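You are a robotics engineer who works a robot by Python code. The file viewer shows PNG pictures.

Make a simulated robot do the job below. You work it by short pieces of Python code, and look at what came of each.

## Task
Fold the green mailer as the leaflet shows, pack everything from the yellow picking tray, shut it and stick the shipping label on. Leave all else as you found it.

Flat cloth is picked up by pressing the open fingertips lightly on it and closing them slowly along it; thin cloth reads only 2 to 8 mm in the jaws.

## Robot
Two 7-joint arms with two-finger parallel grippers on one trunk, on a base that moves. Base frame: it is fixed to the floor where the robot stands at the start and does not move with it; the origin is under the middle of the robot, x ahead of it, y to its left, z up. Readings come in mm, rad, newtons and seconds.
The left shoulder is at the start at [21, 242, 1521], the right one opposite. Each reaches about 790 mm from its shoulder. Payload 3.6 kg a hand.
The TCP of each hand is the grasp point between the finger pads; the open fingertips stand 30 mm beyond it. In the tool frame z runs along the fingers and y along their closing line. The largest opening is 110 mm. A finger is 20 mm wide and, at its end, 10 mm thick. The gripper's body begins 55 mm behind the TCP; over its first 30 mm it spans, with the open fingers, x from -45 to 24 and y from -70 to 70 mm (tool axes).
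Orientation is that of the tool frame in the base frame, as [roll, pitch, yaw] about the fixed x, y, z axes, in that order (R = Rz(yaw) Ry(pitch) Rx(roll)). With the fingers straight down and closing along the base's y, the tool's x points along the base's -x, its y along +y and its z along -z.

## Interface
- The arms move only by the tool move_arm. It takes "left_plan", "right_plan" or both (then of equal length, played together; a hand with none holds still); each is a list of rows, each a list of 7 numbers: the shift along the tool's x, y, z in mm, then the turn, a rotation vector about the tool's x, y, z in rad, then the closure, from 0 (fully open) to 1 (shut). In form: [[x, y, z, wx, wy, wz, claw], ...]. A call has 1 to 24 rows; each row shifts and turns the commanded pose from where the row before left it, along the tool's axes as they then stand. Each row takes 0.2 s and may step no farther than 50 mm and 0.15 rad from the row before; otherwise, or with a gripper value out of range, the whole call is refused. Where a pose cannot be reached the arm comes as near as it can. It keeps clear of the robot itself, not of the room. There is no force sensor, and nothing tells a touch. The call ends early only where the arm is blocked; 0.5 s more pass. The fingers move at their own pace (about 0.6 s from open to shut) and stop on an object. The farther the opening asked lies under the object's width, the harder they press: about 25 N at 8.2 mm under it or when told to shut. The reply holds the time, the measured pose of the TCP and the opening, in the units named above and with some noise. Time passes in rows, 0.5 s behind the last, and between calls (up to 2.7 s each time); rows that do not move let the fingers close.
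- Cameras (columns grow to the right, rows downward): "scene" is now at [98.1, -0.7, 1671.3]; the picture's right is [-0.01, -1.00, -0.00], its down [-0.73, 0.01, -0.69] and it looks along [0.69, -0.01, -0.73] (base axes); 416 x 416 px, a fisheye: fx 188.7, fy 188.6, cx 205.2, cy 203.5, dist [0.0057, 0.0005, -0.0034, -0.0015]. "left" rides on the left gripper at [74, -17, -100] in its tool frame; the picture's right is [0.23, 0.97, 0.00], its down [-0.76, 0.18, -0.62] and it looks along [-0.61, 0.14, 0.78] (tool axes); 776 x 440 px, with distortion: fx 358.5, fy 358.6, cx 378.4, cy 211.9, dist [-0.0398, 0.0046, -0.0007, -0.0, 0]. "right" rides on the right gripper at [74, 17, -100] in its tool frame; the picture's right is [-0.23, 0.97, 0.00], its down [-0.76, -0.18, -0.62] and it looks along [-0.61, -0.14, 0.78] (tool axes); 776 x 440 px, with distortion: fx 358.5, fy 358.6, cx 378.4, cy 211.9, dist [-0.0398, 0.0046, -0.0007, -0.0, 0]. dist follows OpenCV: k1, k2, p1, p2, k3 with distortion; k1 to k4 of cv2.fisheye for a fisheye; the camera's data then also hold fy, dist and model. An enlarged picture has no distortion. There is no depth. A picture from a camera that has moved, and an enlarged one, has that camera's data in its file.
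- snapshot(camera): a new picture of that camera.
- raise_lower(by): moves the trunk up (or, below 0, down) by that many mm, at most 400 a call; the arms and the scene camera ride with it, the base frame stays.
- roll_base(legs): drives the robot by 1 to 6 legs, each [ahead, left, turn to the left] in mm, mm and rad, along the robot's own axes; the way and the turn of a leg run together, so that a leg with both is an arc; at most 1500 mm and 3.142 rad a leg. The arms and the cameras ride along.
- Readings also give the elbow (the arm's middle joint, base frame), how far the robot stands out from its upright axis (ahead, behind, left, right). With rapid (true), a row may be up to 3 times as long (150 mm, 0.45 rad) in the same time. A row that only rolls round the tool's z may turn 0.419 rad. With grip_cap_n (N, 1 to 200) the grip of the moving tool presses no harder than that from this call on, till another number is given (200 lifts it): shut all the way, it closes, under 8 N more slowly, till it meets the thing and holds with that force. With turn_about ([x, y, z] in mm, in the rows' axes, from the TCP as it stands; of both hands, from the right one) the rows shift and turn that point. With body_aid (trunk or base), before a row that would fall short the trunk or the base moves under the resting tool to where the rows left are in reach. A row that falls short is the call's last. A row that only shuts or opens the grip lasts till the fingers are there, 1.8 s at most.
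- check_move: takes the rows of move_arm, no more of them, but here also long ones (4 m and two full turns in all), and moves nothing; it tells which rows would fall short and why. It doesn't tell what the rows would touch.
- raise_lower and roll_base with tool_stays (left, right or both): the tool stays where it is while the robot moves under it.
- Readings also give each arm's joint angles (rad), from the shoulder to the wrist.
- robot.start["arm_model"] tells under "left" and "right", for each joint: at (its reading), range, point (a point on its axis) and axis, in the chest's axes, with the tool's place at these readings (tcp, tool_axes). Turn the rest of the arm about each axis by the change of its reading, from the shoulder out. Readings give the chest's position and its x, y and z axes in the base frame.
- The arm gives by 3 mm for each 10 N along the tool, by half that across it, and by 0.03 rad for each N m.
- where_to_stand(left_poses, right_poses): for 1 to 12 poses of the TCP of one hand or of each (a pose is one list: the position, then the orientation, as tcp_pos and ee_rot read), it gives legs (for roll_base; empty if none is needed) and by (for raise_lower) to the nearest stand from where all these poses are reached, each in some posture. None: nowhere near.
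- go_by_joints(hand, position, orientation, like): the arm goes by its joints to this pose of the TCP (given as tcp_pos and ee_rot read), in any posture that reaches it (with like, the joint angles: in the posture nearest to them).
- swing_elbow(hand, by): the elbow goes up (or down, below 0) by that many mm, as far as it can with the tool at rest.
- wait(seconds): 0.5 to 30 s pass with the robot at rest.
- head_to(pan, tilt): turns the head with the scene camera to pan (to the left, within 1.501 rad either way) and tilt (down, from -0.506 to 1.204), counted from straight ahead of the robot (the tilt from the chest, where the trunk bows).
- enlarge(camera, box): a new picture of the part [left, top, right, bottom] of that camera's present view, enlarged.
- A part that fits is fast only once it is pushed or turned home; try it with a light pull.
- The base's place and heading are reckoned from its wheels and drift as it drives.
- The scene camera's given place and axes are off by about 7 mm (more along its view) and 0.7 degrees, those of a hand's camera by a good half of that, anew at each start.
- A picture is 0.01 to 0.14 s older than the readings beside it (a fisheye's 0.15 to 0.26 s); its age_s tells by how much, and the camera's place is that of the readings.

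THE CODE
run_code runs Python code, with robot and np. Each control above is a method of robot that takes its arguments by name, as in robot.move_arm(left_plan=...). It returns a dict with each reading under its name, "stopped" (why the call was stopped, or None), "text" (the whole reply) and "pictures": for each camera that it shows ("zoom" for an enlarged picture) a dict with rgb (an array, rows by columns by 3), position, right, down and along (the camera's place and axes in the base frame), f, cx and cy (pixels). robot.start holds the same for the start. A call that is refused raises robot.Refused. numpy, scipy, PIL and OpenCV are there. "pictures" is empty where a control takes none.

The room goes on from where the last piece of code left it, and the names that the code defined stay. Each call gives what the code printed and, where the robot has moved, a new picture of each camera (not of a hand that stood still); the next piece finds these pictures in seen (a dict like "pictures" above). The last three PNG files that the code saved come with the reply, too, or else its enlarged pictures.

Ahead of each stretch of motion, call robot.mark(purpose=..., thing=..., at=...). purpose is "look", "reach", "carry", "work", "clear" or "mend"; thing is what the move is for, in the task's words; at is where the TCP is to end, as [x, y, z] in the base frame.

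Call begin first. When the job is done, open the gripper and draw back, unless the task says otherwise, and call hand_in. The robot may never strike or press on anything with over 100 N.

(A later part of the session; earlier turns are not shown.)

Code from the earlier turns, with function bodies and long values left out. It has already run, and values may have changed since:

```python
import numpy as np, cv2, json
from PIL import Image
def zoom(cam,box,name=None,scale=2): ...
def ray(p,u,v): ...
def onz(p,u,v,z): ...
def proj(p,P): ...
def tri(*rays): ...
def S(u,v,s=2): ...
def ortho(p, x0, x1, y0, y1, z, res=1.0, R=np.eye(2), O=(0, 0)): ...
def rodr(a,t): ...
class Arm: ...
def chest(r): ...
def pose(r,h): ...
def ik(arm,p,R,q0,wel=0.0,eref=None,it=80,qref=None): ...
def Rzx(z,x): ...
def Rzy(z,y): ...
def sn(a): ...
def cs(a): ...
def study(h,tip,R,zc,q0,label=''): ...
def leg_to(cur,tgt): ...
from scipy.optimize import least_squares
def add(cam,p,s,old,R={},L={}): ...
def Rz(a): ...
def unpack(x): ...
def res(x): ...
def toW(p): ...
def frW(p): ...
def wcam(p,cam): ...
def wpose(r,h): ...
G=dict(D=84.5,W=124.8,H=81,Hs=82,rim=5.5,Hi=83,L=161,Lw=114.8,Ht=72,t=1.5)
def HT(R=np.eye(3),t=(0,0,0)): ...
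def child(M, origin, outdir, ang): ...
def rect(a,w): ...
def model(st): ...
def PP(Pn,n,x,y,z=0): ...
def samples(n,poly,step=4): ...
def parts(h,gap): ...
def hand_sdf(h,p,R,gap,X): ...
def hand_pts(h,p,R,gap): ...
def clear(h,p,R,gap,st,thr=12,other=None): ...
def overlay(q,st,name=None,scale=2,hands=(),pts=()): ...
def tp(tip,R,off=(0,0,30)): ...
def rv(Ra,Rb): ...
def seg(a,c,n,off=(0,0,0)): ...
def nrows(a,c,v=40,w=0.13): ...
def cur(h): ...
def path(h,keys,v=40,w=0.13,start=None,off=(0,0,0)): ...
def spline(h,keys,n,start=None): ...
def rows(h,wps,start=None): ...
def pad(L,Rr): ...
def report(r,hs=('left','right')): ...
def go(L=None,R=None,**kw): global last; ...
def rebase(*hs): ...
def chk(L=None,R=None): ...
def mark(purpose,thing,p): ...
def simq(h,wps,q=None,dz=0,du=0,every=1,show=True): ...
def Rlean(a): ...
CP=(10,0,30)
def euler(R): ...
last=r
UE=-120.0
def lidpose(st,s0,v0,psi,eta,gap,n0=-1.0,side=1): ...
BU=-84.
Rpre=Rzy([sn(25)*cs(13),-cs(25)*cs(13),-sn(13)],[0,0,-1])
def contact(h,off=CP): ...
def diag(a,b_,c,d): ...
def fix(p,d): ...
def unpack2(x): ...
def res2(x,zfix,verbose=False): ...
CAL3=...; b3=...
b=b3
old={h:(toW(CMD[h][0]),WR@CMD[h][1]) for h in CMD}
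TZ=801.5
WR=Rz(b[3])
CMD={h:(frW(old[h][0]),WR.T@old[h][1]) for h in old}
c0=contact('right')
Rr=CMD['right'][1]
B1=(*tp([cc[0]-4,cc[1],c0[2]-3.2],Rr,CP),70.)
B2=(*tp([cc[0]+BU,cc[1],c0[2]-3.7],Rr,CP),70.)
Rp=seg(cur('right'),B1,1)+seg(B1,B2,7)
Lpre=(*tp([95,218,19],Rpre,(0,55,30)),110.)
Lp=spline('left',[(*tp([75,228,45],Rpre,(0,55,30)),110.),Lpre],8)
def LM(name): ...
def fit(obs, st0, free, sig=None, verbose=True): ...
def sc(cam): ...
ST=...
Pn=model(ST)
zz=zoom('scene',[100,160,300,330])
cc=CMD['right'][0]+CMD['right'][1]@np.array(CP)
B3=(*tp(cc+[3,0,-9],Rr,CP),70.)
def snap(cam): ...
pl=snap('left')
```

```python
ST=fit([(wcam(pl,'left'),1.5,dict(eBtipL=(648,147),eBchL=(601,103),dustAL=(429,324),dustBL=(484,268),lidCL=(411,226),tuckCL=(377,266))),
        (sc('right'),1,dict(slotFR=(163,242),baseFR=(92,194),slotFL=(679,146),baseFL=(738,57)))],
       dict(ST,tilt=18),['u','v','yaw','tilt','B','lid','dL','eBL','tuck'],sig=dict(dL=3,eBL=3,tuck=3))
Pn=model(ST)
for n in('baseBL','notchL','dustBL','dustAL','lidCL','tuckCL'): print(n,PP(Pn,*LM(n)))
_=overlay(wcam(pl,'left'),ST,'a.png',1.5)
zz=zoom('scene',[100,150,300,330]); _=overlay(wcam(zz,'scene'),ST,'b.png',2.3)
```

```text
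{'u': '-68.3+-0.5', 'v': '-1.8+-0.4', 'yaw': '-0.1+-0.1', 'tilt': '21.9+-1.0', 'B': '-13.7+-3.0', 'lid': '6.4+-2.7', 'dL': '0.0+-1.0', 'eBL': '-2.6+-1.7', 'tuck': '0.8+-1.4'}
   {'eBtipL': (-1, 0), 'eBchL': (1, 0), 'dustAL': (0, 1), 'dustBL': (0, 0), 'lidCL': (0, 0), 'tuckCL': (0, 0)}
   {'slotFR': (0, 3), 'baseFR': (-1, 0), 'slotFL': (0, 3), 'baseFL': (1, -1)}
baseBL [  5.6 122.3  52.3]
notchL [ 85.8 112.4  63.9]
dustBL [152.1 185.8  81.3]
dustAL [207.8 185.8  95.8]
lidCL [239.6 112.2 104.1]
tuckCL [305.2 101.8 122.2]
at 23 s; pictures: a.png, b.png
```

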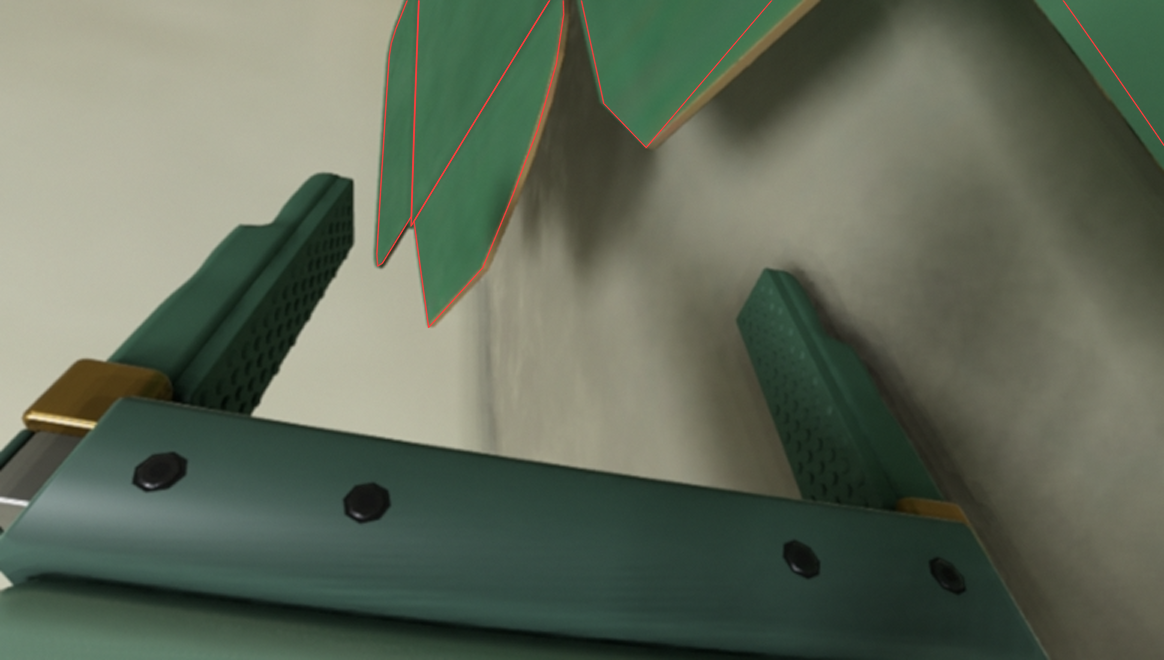

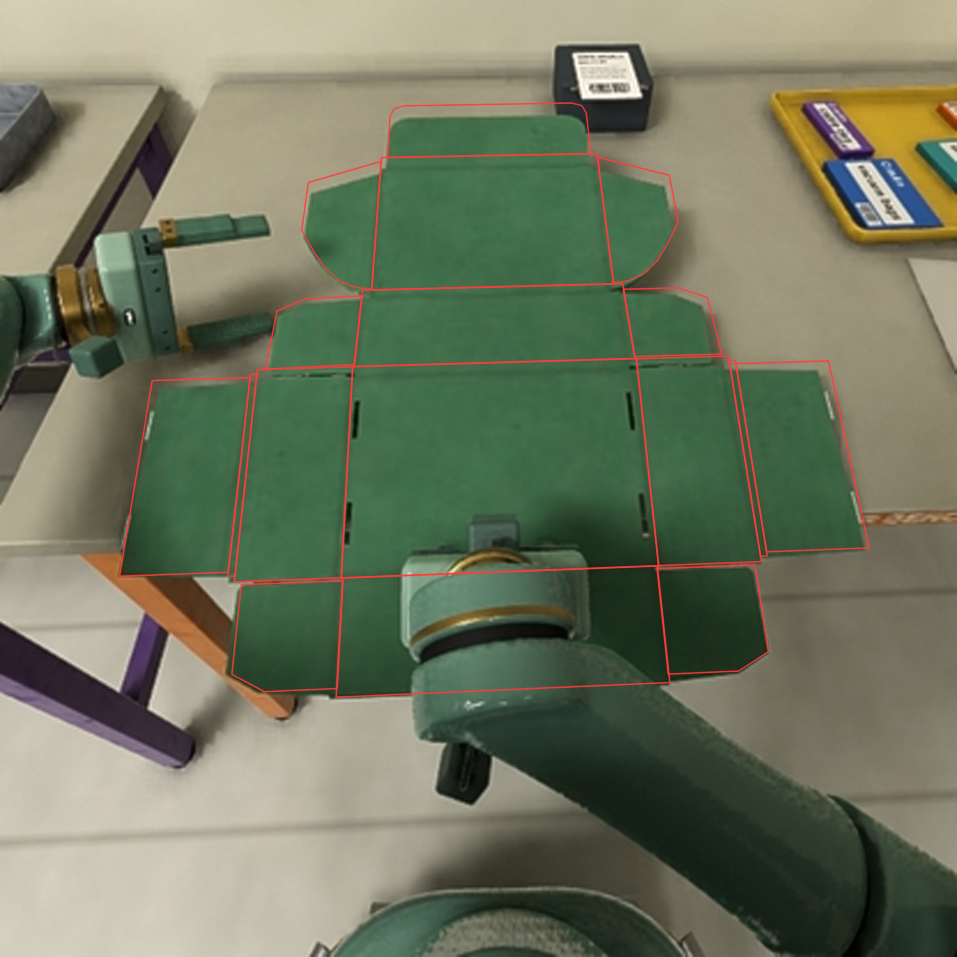

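```python
B0=dict(u=-68.5,v=-1.8,yaw=-0.2)
Lin=lidpose(dict(B0,B=9),138,118,25,12,110.)
print(Lin[0]+Lin[1]@[0,55,30], clear('left',*Lin,dict(B0,tilt=18,pivot=UE,B=-5)))
Lp=spline('left',[(*tp([118,175,22],Rpre,(0,55,30)),110.),Lin],5)
for w in Lp: print(clear('left',*w,dict(B0,tilt=18,pivot=UE,B=-5)))
mark('reach','lid of the green mailer',Lin[0])
r=go(L=Lp)
hold=(*tp([-53.5,-70,-2.5],Rlean(42),CP),66.)
H1=(*tp([-149,0,4],Rr,CP),70.); H2=(*tp([-110,-30,24],Rlean(36),CP),68.); H3=(*tp([-55,-69,13],Rlean(42),CP),66.)
Rp=seg(cur('right'),H1,3)+spline('right',[H2,H3],5,start=H1)+seg(H3,hold,3)
mark('reach','base of the green mailer',hold[0])
r=go(R=Rp); print(contact('right'))
pl=snap('left'); Image.fromarray(pl['rgb']).resize((1164,660),Image.LANCZOS).save('a.png')
```

```text
[152.6 115.4  22.1] fin+/TABLE:7 body/eBL:10 tip+/TABLE:11
fin+/TABLE:10 tip+/TABLE:11
fin+/TABLE:11
fin+/TABLE:10
fin+/TABLE:9 body/eBL:11 tip+/TABLE:12
fin+/TABLE:7 body/eBL:10 tip+/TABLE:11
t 24.7 stopped: None | []
 left: tcp [136.3 132.1  79.1] err [ 0.6  0.4 -1.1] rot [ 3.  2. -2.] gap 109.9 q [0.785, 0.136, -0.019, 0.895, 1.939, -1.372, 0.267] elbow [-233.  282.  145.]
 right: tcp [-158.     1.    21.1] err [0.1 1.  0.3] rot [ 1. -0. -1.] gap 70.1 q [0.302, 0.058, -1.025, 2.04, 0.452, -2.187, 1.684] elbow [-390. -234.   69.]
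t 27.2 stopped: None | []
 left: tcp [135.9 132.2  78.9] err [ 0.2  0.5 -1.3] rot [-1.  3. -0.] gap 109.9 q [0.787, 0.134, -0.017, 0.892, 1.941, -1.372, 0.264] elbow [-233.  282.  147.]
 right: tcp [-66.2 -67.   30.4] err [-0.1  3.   3.9] rot [ 0. -4.  5.] gap 65.9 q [0.497, 0.304, -0.981, 2.011, 0.436, -1.855, 1.574] elbow [-334. -309.   96.]
[-53.5 -66.9   1.5]
at 27 s; pictures: scene, right, left, a.png
```

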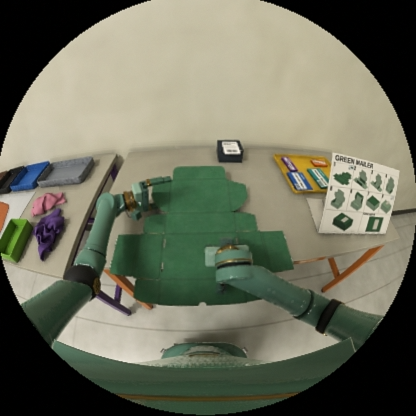

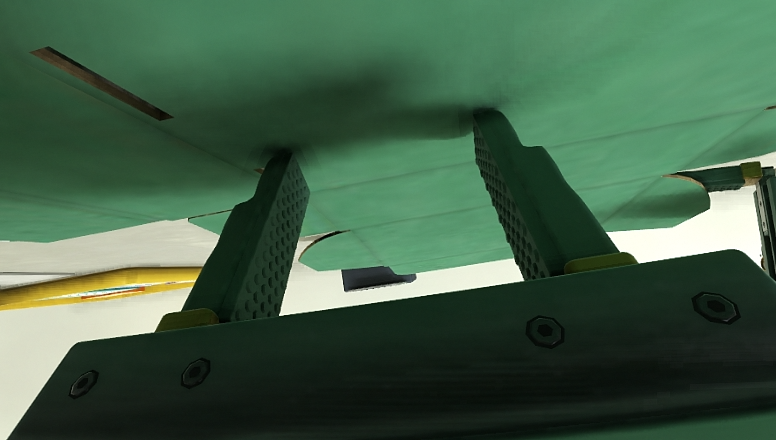

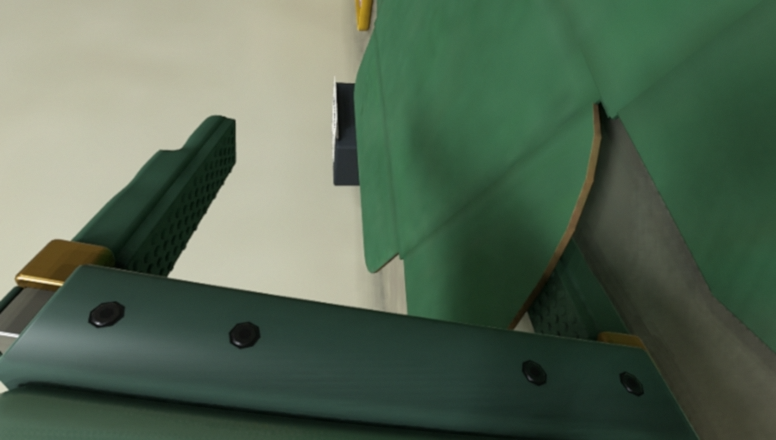

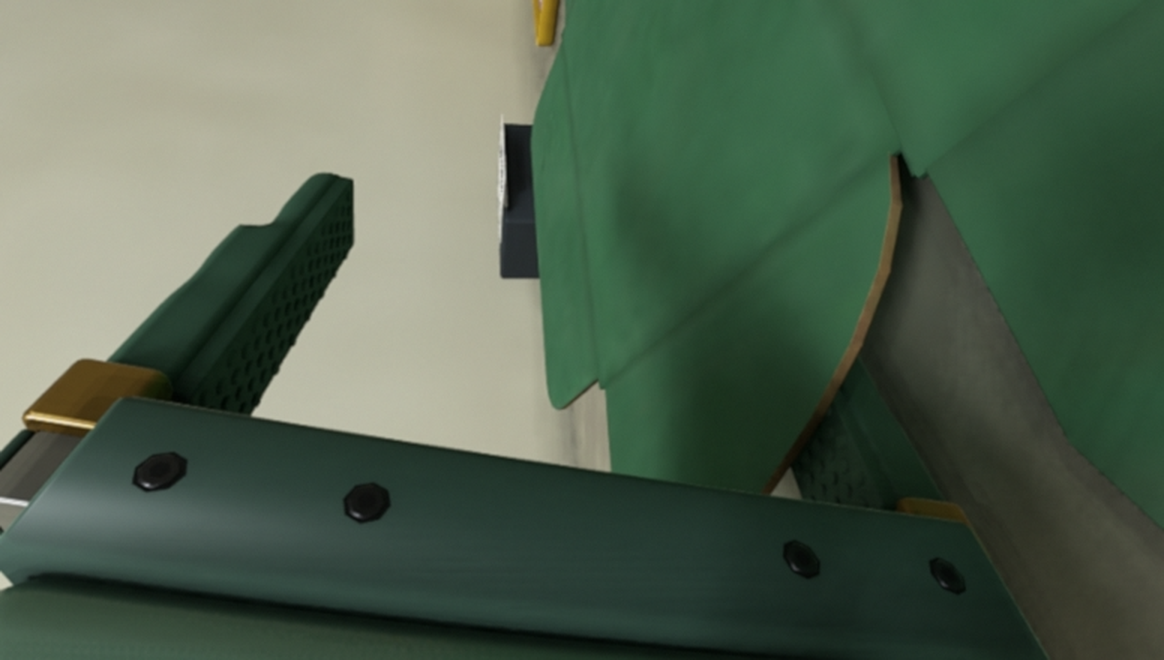

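```python
def szoom(box=(90,130,310,330)): return wcam(zoom('scene',box),'scene')
zz=szoom(); _=overlay(zz,dict(B0,B=10,dL=6),'a.png',2.3)
def lidkey(th):
    psi=np.interp(th,[9,20,35,50,70,90,110,130],[25,22,15,7,-3,-11,-16,-20]); eta=np.interp(th,[9,20,35],[12,8,4]); g=np.interp(th,[9,20,80],[110,104,36]); v0=np.interp(th,[9,90,130],[118,122,124])
    return lidpose(dict(B0,B=th),138,v0,psi,eta,g)
LP=[lidkey(t) for t in(13,18,24,30,36,42,48,54,60,66,72,78,84,90)]
for th in(20,40,60,90,110,125): print(th,clear('left',*lidkey(th),dict(B0,B=th,dL=4),other=('right',*hold)))
chk(L=LP)
```

```text
20 fin+/dL:-3 tip+/dL:-1 tip+/lid:1
40 fin+/dL:1 tip+/dL:1 tip+/lid:3
60 fin+/dL:1 tip+/dL:1 tip+/lid:6
90 fin+/dL:1 tip+/dL:1 tip+/lid:6 body/dL:9
110 fin+/dL:1 tip+/dL:1 body/dL:5 tip+/lid:6
125 fin+/dL:1 tip+/dL:1 body/dL:2 tip+/lid:6
14 rows: every row is in reach
at 27 s; pictures: scene, a.png
```

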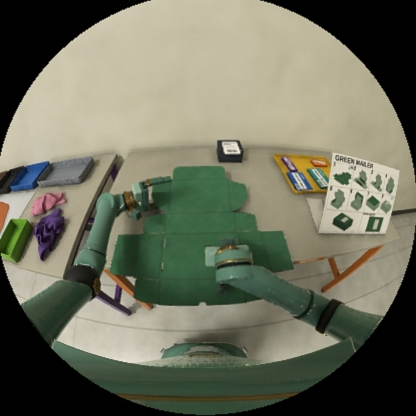

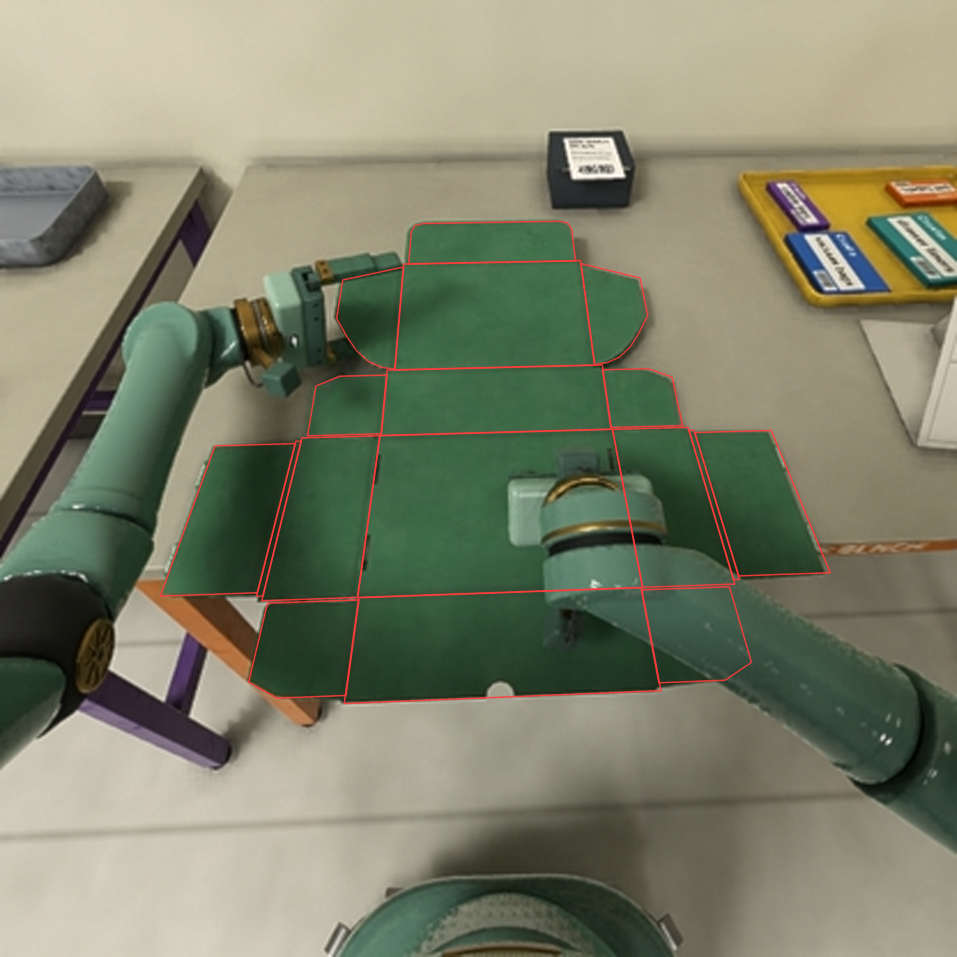

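```python
mark('work','back wall of the green mailer',LP[-1][0])
r=go(L=LP); print(contact('right'))
zz=szoom(); _=overlay(zz,dict(B0,B=86,lid=6,dL=4),'a.png',2.3)
```

```text
t 30.3 stopped: None | []
 left: tcp [ -4.2 149.3 145.9] err [-1.4  1.2  0.9] rot [ 3. -6.  6.] gap 36.3 q [0.548, 0.175, 0.115, 1.522, 2.217, -2.058, -0.545] elbow [-295.  299.  108.]
 right: tcp [-66.3 -67.   30.3] err [-0.2  3.   3.8] rot [ 1. -6. 14.] gap 65.6 q [0.499, 0.307, -0.983, 2.011, 0.436, -1.85, 1.571] elbow [-334. -313.   97.]
[-53.5 -66.8   1.4]
at 30 s; pictures: scene, left, a.png
```

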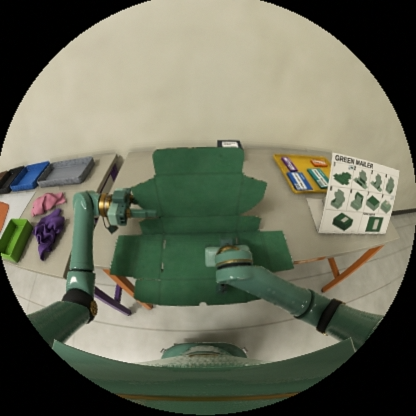

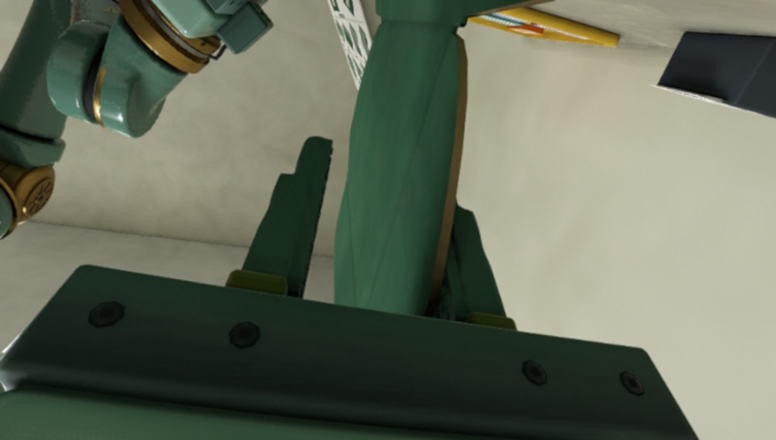

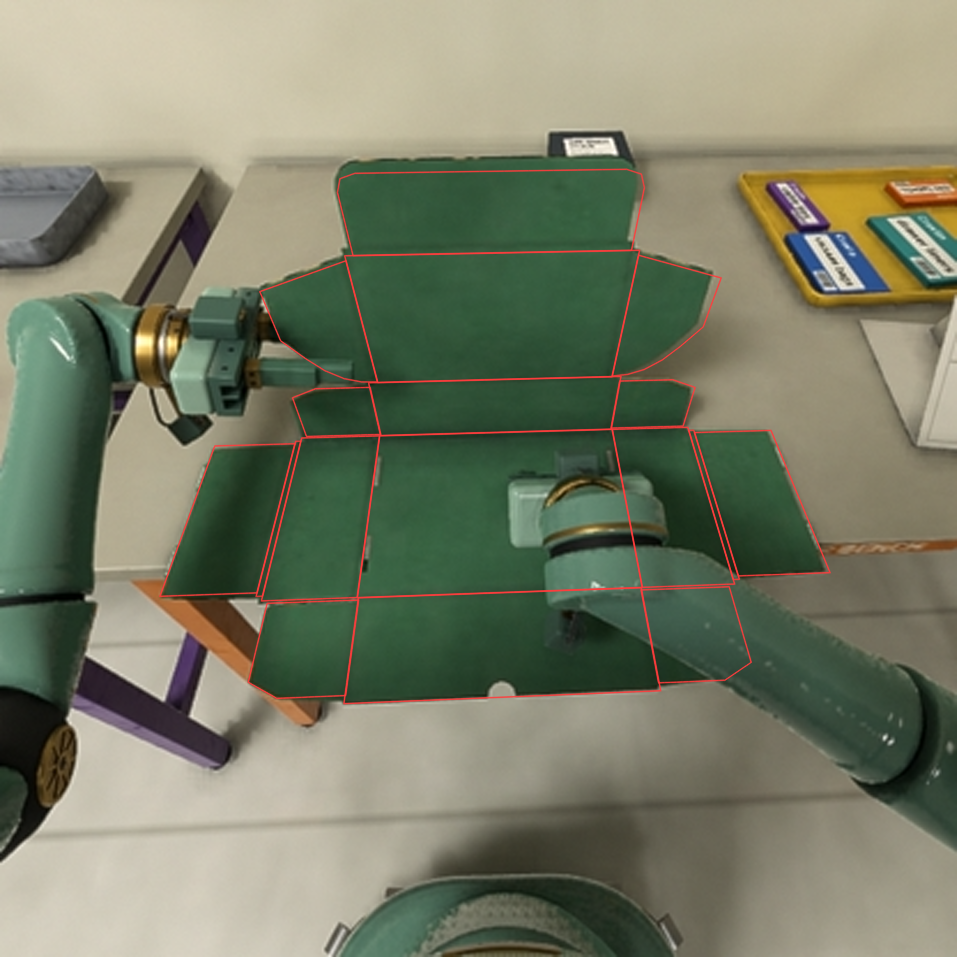

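```python
zz=wcam(zoom('scene',[125,135,275,260],'a.png',2.4),'scene')
pr=snap('right'); Image.fromarray(pr['rgb']).resize((1164,660),Image.LANCZOS).save('b.png')
```

```text
at 30 s; pictures: a.png, b.png
```

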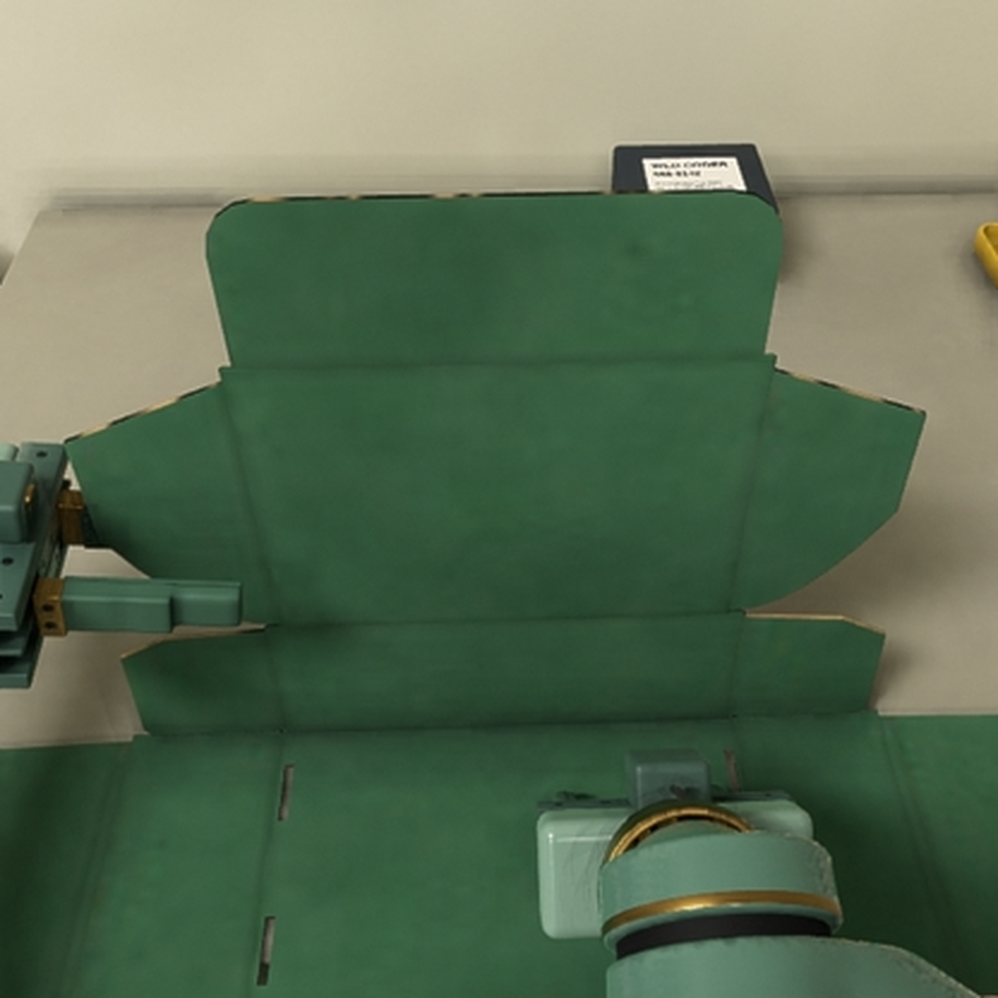

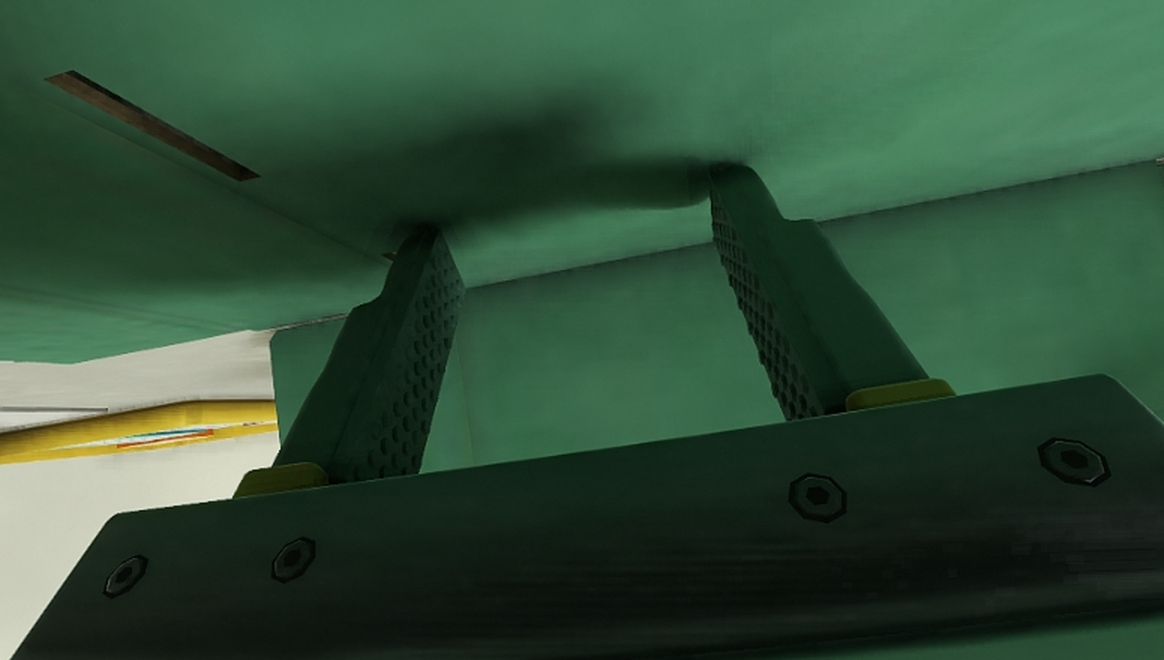

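```python
ST=fit([(zz,2.4,dict(lidCL=(219,368),lidCR=(776,356),dustAL=(66,442),dustAR=(926,412),dustBR=(899,509),notchR=(741,612),eBtipL=(121,659),eBtipR=(885,634),eBchR=(840,618),eBchL=(163,642),baseBL=(283,731),baseBR=(733,716),slotBL=(286,792),slotFL=(266,950),tuckCL=(220,209),tuckCR=(772,203)))],
       dict(B0,B=87,lid=4),['u','v','yaw','w','B','lid','dL','dR','tuck'],sig=dict(dR=3,tuck=3,w=1))
```

```text
{'u': '-69.9+-0.8', 'v': '-0.5+-0.4', 'yaw': '0.3+-0.1', 'w': '-1.8+-0.7', 'B': '85.5+-0.8', 'lid': '2.0+-1.1', 'dL': '2.8+-1.4', 'dR': '-1.3+-1.0', 'tuck': '-2.5+-1.8'}
   {'lidCL': (2, 0), 'lidCR': (-1, 0), 'dustAL': (-1, 0), 'dustAR': (1, 0), 'dustBR': (0, 0), 'notchR': (-6, 1), 'eBtipL': (-1, -1), 'eBtipR': (1, 0), 'eBchR': (2, 0), 'eBchL': (0, -1), 'baseBL': (2, -1), 'baseBR': (-2, -1), 'slotBL': (0, 1), 'slotFL': (0, 1), 'tuckCL': (-1, 1), 'tuckCR': (0, -1)}
at 30 s; pictures: none, as the robot has not moved
```

```python
B0=dict(u=-69.3,v=-1.0,yaw=0.1)
LP=[lidkey(t) for t in(96,102,106,108,108,102,95,88,84)]
mark('work','back wall of the green mailer',LP[3][0])
r=go(L=LP); print(contact('right'))
zz=wcam(zoom('scene',[125,135,275,260],'a.png',2.4),'scene')
```

```text
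t 32.4 stopped: None | []
 left: tcp [ 10.6 149.7 144.4] err [ 0.   0.5 -0.6] rot [-2. -0.  2.] gap 36.0 q [0.6, 0.18, 0.101, 1.414, 2.251, -2.051, -0.49] elbow [-280.  301.  117.]
 right: tcp [-66.3 -67.   30.3] err [-0.2  3.   3.8] rot [-0. -4. 10.] gap 65.6 q [0.499, 0.305, -0.981, 2.014, 0.438, -1.854, 1.571] elbow [-336. -311.   97.]
[-53.6 -66.9   1.4]
at 32 s; pictures: scene, left, a.png
```

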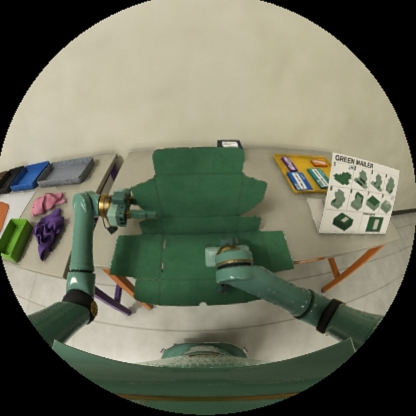

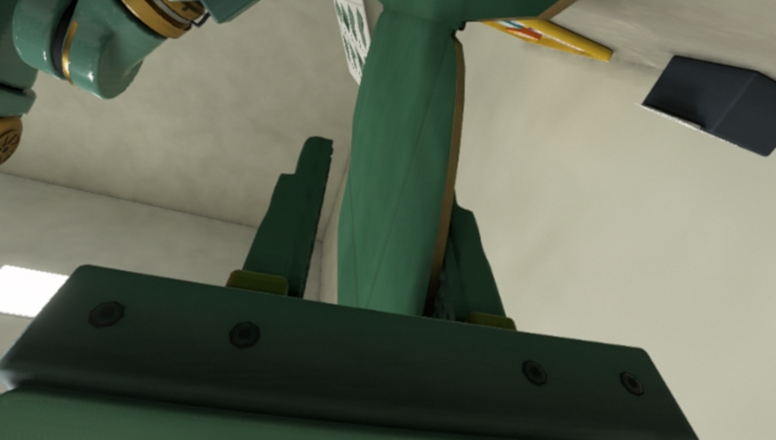

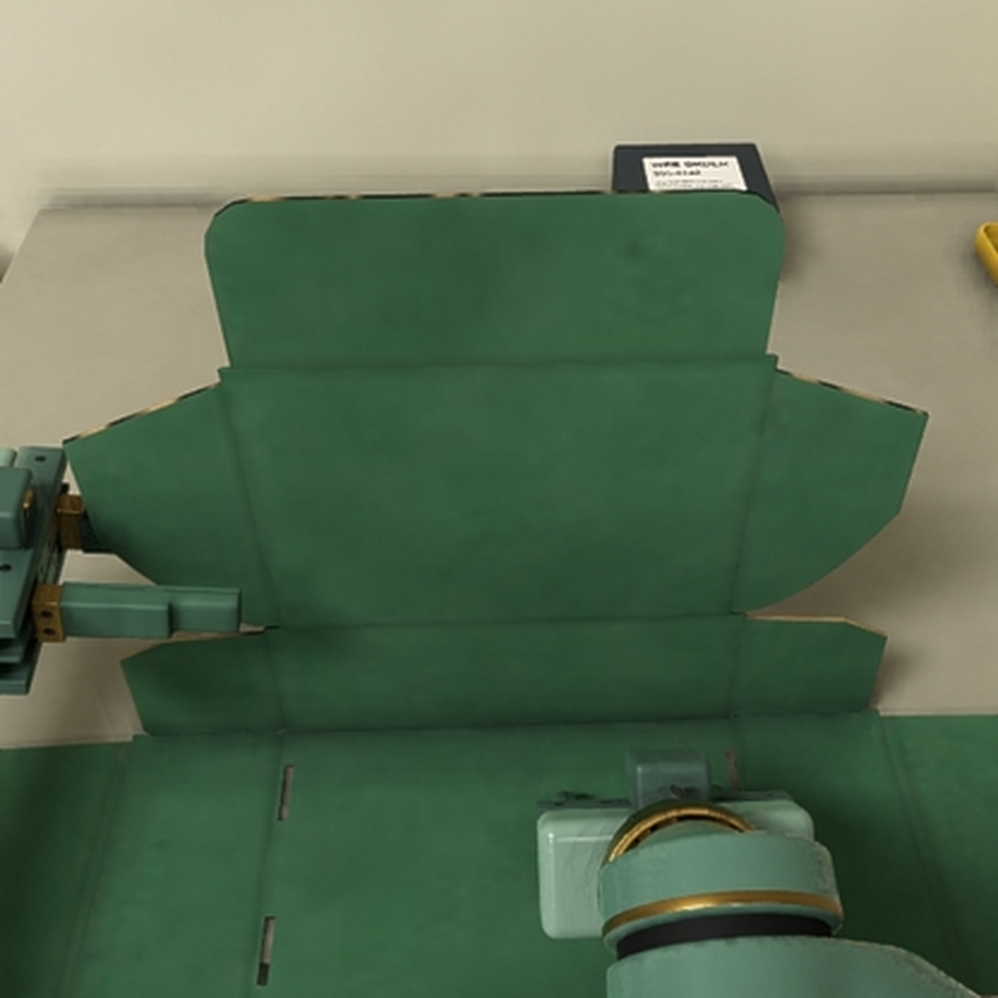

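```python
p=snap('scene'); print(p['age_s'])
zz=wcam(zoom('scene',[125,135,275,260],'a.png',2.4),'scene')
pl=snap('left'); Image.fromarray(pl['rgb']).resize((1164,660),Image.LANCZOS).save('b.png')
print(robot.snapshot(camera='scene')['text'])
```

```text
0.248
taken
at 32 s; pictures: a.png, b.png
```

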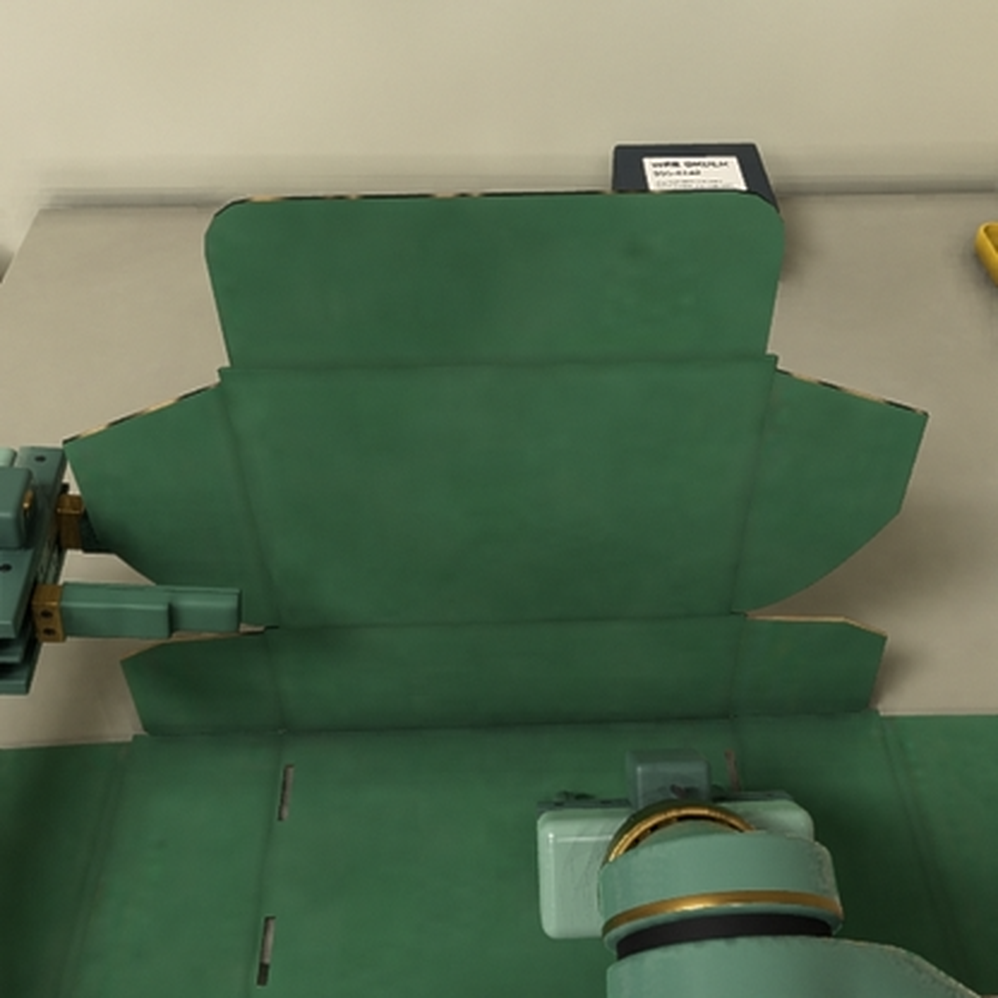

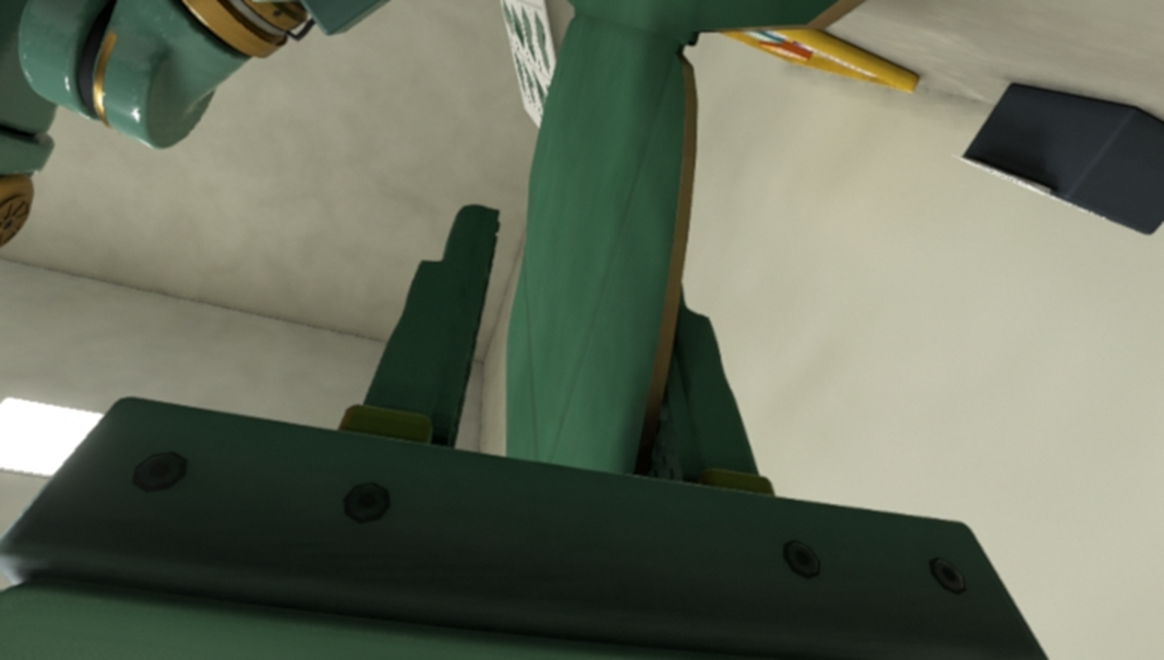

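```python
def settle(t=0.5):
    global last
    last=robot.wait(seconds=t); return last
report(settle())
zz=wcam(zoom('scene',[125,135,275,260],'a.png',2.4),'scene')
pl=snap('left'); Image.fromarray(pl['rgb']).resize((1164,660),Image.LANCZOS).save('b.png')
```

```text
t 32.9 stopped: None | []
 left: tcp [ 11.1 149.8 144.3] err [ 0.5  0.6 -0.7] rot [-2. -2.  4.] gap 36.2 q [0.6, 0.178, 0.103, 1.412, 2.248, -2.049, -0.494] elbow [-282.  298.  116.]
 right: tcp [-66.3 -67.   30.3] err [-0.2  3.   3.8] rot [-0. -3. 15.] gap 65.6 q [0.499, 0.305, -0.983, 2.014, 0.438, -1.854, 1.571] elbow [-336. -311.   97.]
at 33 s; pictures: scene, a.png, b.png
```

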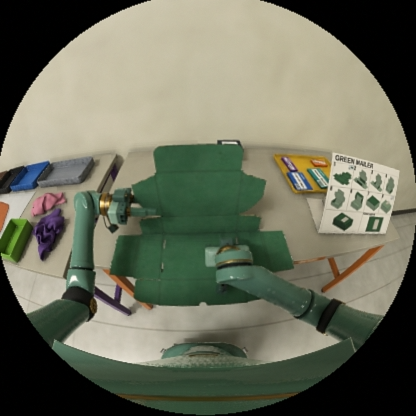

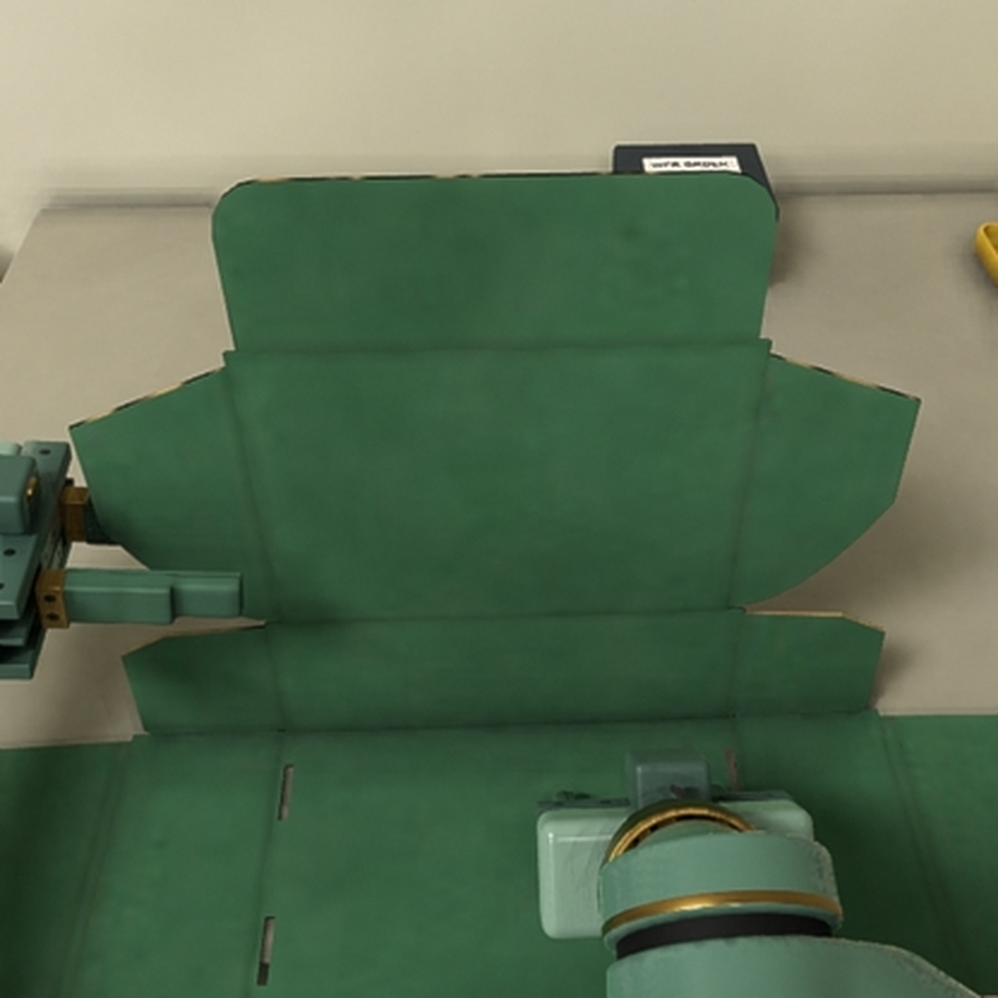

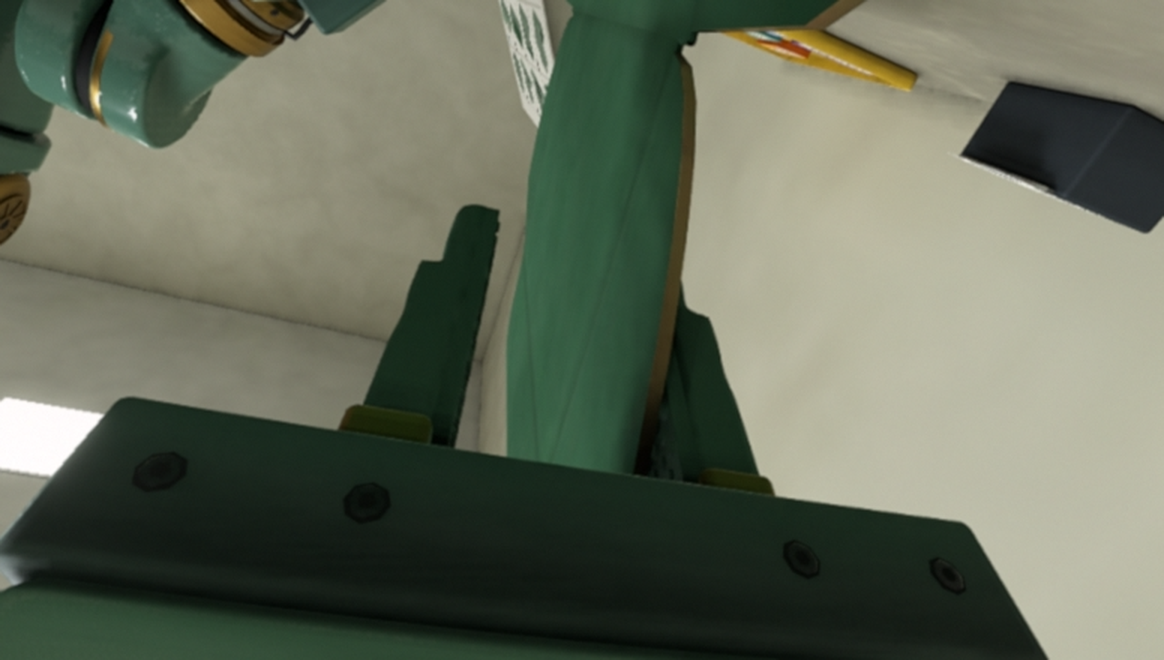

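```python
ST=fit([(zz,2.4,dict(lidCL=(224,352),lidCR=(770,340),dustAL=(70,429),dustAR=(921,400),dustBR=(895,501),eBtipL=(122,657),eBtipR=(884,632),eBchR=(839,616),eBchL=(164,639),baseBL=(283,731),baseBR=(733,716),slotBL=(286,792),slotFL=(266,950),tuckCL=(226,191),tuckCR=(764,185))),
        (wcam(pl,'left'),1.5,dict(notchL=(683,50),dustBR=(529,180),dustAR=(508,340)))],
       dict(B0,B=84,lid=0),['u','v','yaw','w','B','lid','dL','dR','tuck'],sig=dict(dR=3,tuck=3,w=1))
_=overlay(wcam(pl,'left'),ST,'b.png',1.5)
Pn=model(ST); M=Pn['dL'][0]; p,R=wpose(last,'left')
for z in(30,0,-25): print(np.linalg.inv(M)@np.r_[p+R@[0,18,z],1])
```

```text
{'u': '-71.1+-0.9', 'v': '0.3+-0.5', 'yaw': '0.1+-0.2', 'w': '0.1+-0.7', 'B': '83.4+-1.0', 'lid': '1.4+-1.4', 'dL': '4.2+-1.7', 'dR': '2.9+-2.0', 'tuck': '-1.9+-1.9'}
   {'lidCL': (0, 0), 'lidCR': (0, 0), 'dustAL': (-3, 0), 'dustAR': (3, 3), 'dustBR': (2, 3), 'eBtipL': (-2, -2), 'eBtipR': (2, -1), 'eBchR': (3, -1), 'eBchL': (-1, -2), 'baseBL': (1, -1), 'baseBR': (-2, -1), 'slotBL': (-1, 1), 'slotFL': (-2, 1), 'tuckCL': (-2, 0), 'tuckCR': (1, -1)}
   {'notchL': (-2, -4), 'dustBR': (6, -65), 'dustAR': (12, -142)}
[  6.3 -56.6  -3.9   1. ]
[ 36. -61.  -4.   1.]
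[ 60.7 -64.7  -4.    1. ]
at 33 s; pictures: b.png
```

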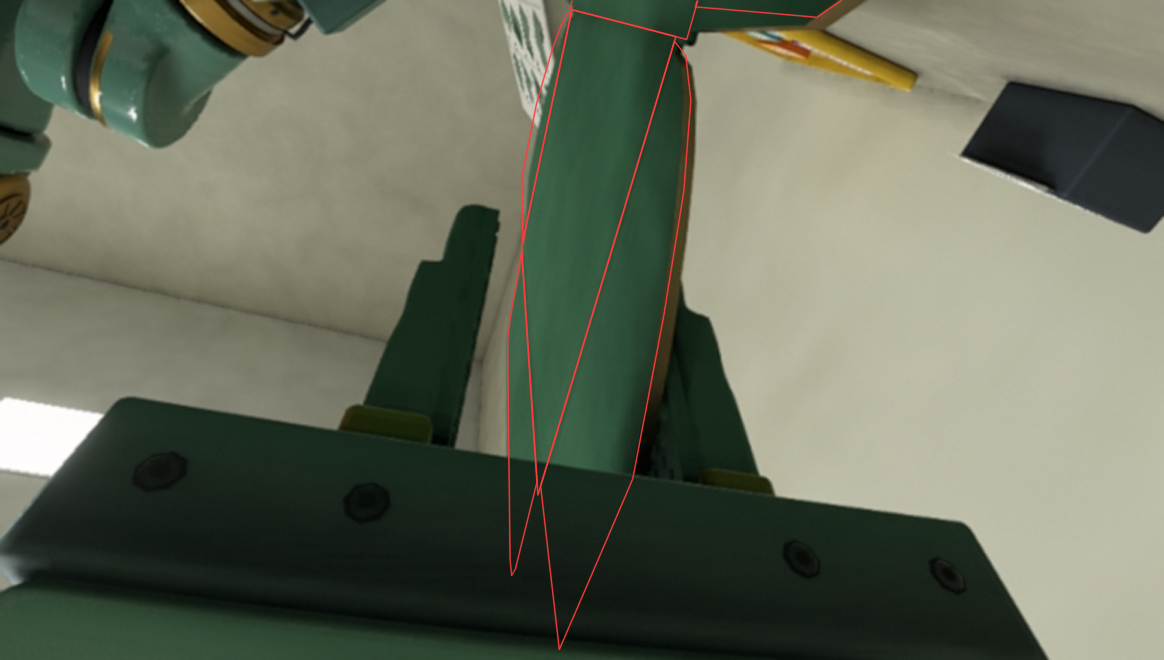

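```python
B0=dict(u=-70,v=-0.5,yaw=0.1)
def lidkey(th):
    psi=np.interp(th,[70,90,110,130],[-3,-11,-16,-20]); v0=np.interp(th,[70,90,130],[121,123,128])
    return lidpose(dict(B0,B=th),138,v0,psi,4,36.,n0=-2.5)
print(clear('left',*lidkey(124),dict(B0,B=123,dL=4),other=('right',*cur('right'))),'|',clear('right',*wpose(last,'right'),66,dict(B0,B=122,lid=5)))
LP=[lidkey(t) for t in(91,98,105,112,118,122,124,124,124,118,111,104,97,90,84,80)]
mark('work','back wall of the green mailer',lidkey(124)[0])
r=go(L=LP); settle()
zz=wcam(zoom('scene',[125,135,275,260],'a.png',2.4),'scene')
```

```text
fin+/dL:0 tip+/dL:0 body/dL:6 tip+/lid:10 | tip+/base:-0 tip-/base:1 tip+/TABLE:1 tip-/TABLE:1
t 36.5 stopped: None | []
 left: tcp [ 22.4 150.7 140.9] err [ 1.2  0.6 -3. ] rot [-5.  4.  2.] gap 36.2 q [0.639, 0.19, 0.084, 1.323, 2.272, -2.037, -0.471] elbow [-272.  302.  122.]
 right: tcp [-66.3 -67.   30.3] err [-0.2  3.   3.8] rot [ 1. -4. 13.] gap 65.6 q [0.499, 0.307, -0.983, 2.011, 0.436, -1.85, 1.571] elbow [-335. -309.   97.]
at 37 s; pictures: scene, left, a.png
```

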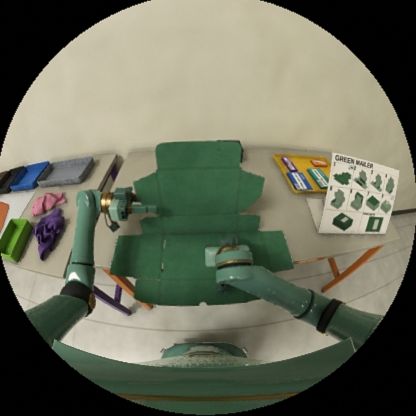

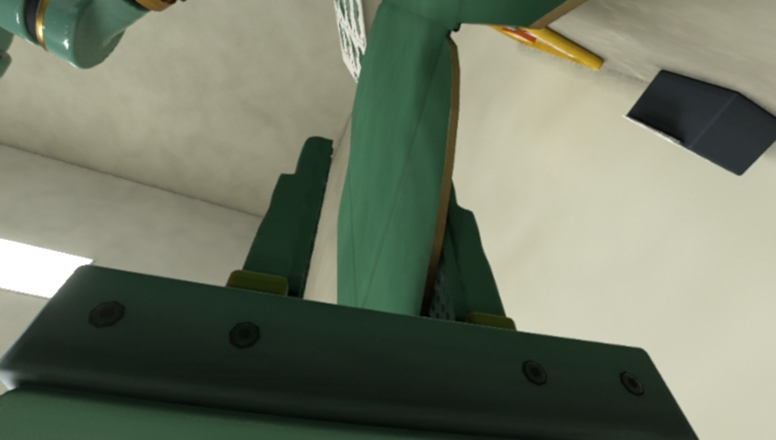

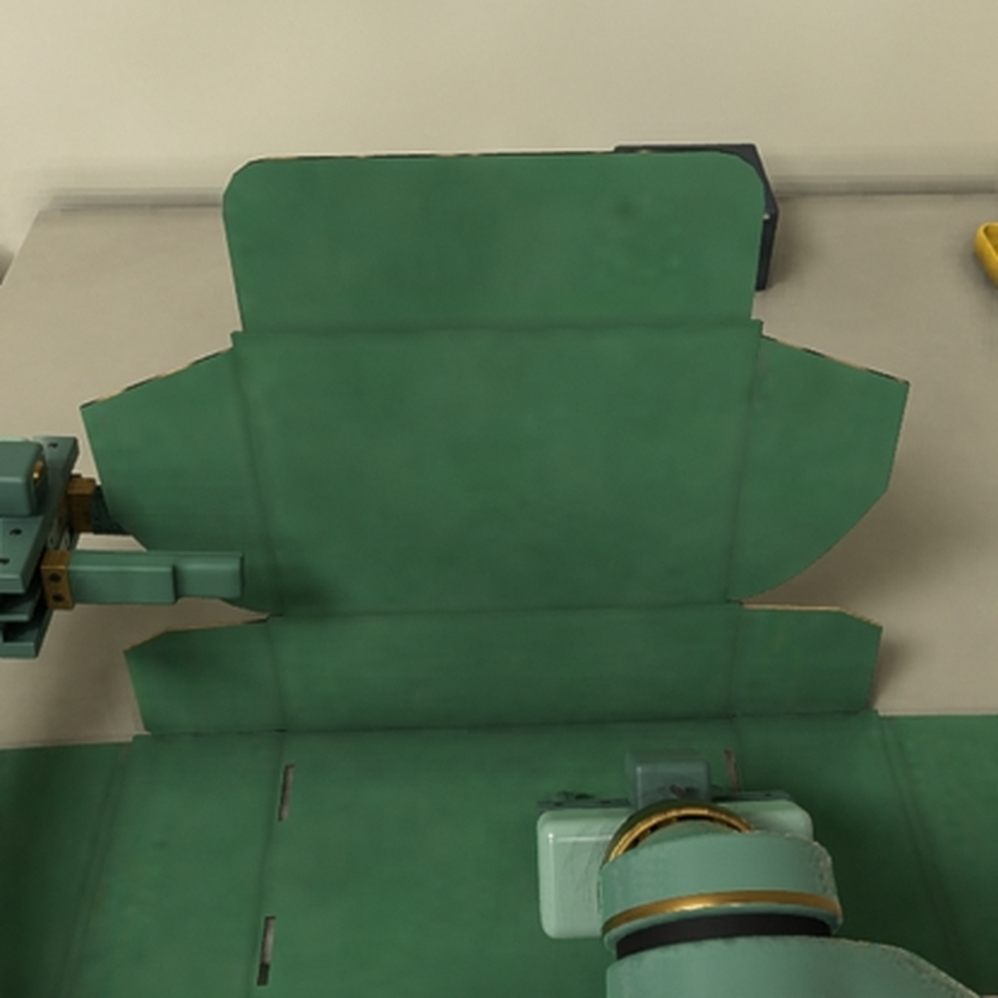

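```python
pl=snap('left')
ST=fit([(zz,2.4,dict(lidCL=(231,333),lidCR=(762,321),dustAL=(80,408),dustAR=(909,381),dustBR=(887,487),eBtipL=(124,651),eBtipR=(882,627),eBchR=(837,610),eBchL=(165,633),baseBL=(283,731),baseBR=(733,716),slotBL=(286,792),slotFL=(266,950),tuckCL=(236,169),tuckCR=(752,163))),
        (wcam(pl,'left'),1,dict(notchL=(449,34)))],
       dict(B0,B=80,lid=0),['u','v','yaw','w','B','lid','dL','dR','tuck'],sig=dict(dR=3,tuck=3,w=1))
Pn=model(ST); M=Pn['dL'][0]; p,R=wpose(last,'left')
for z in(30,0,-25): print(np.linalg.inv(M)@np.r_[p+R@[0,18,z],1])
_=zoom('left',[340,120,540,330],'b.png',1.3)
```

```text
{'u': '-70.2+-0.8', 'v': '0.0+-0.4', 'yaw': '0.2+-0.1', 'w': '-1.4+-0.6', 'B': '79.9+-0.8', 'lid': '-0.3+-1.1', 'dL': '2.5+-1.8', 'dR': '-2.2+-1.1', 'tuck': '-3.1+-2.2'}
   {'lidCL': (1, 0), 'lidCR': (-1, 0), 'dustAL': (-1, 0), 'dustAR': (0, 0), 'dustBR': (0, 0), 'eBtipL': (-1, -1), 'eBtipR': (1, -1), 'eBchR': (2, 0), 'eBchL': (0, -1), 'baseBL': (2, -1), 'baseBR': (-2, -1), 'slotBL': (-1, 1), 'slotFL': (-1, 1), 'tuckCL': (-1, 1), 'tuckCR': (0, 0)}
   {'notchL': (-1, -4)}
[  7.4 -55.6  -4.    1. ]
[ 37.2 -59.2  -3.    1. ]
[ 62.  -62.1  -2.1   1. ]
at 37 s; pictures: b.png
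```

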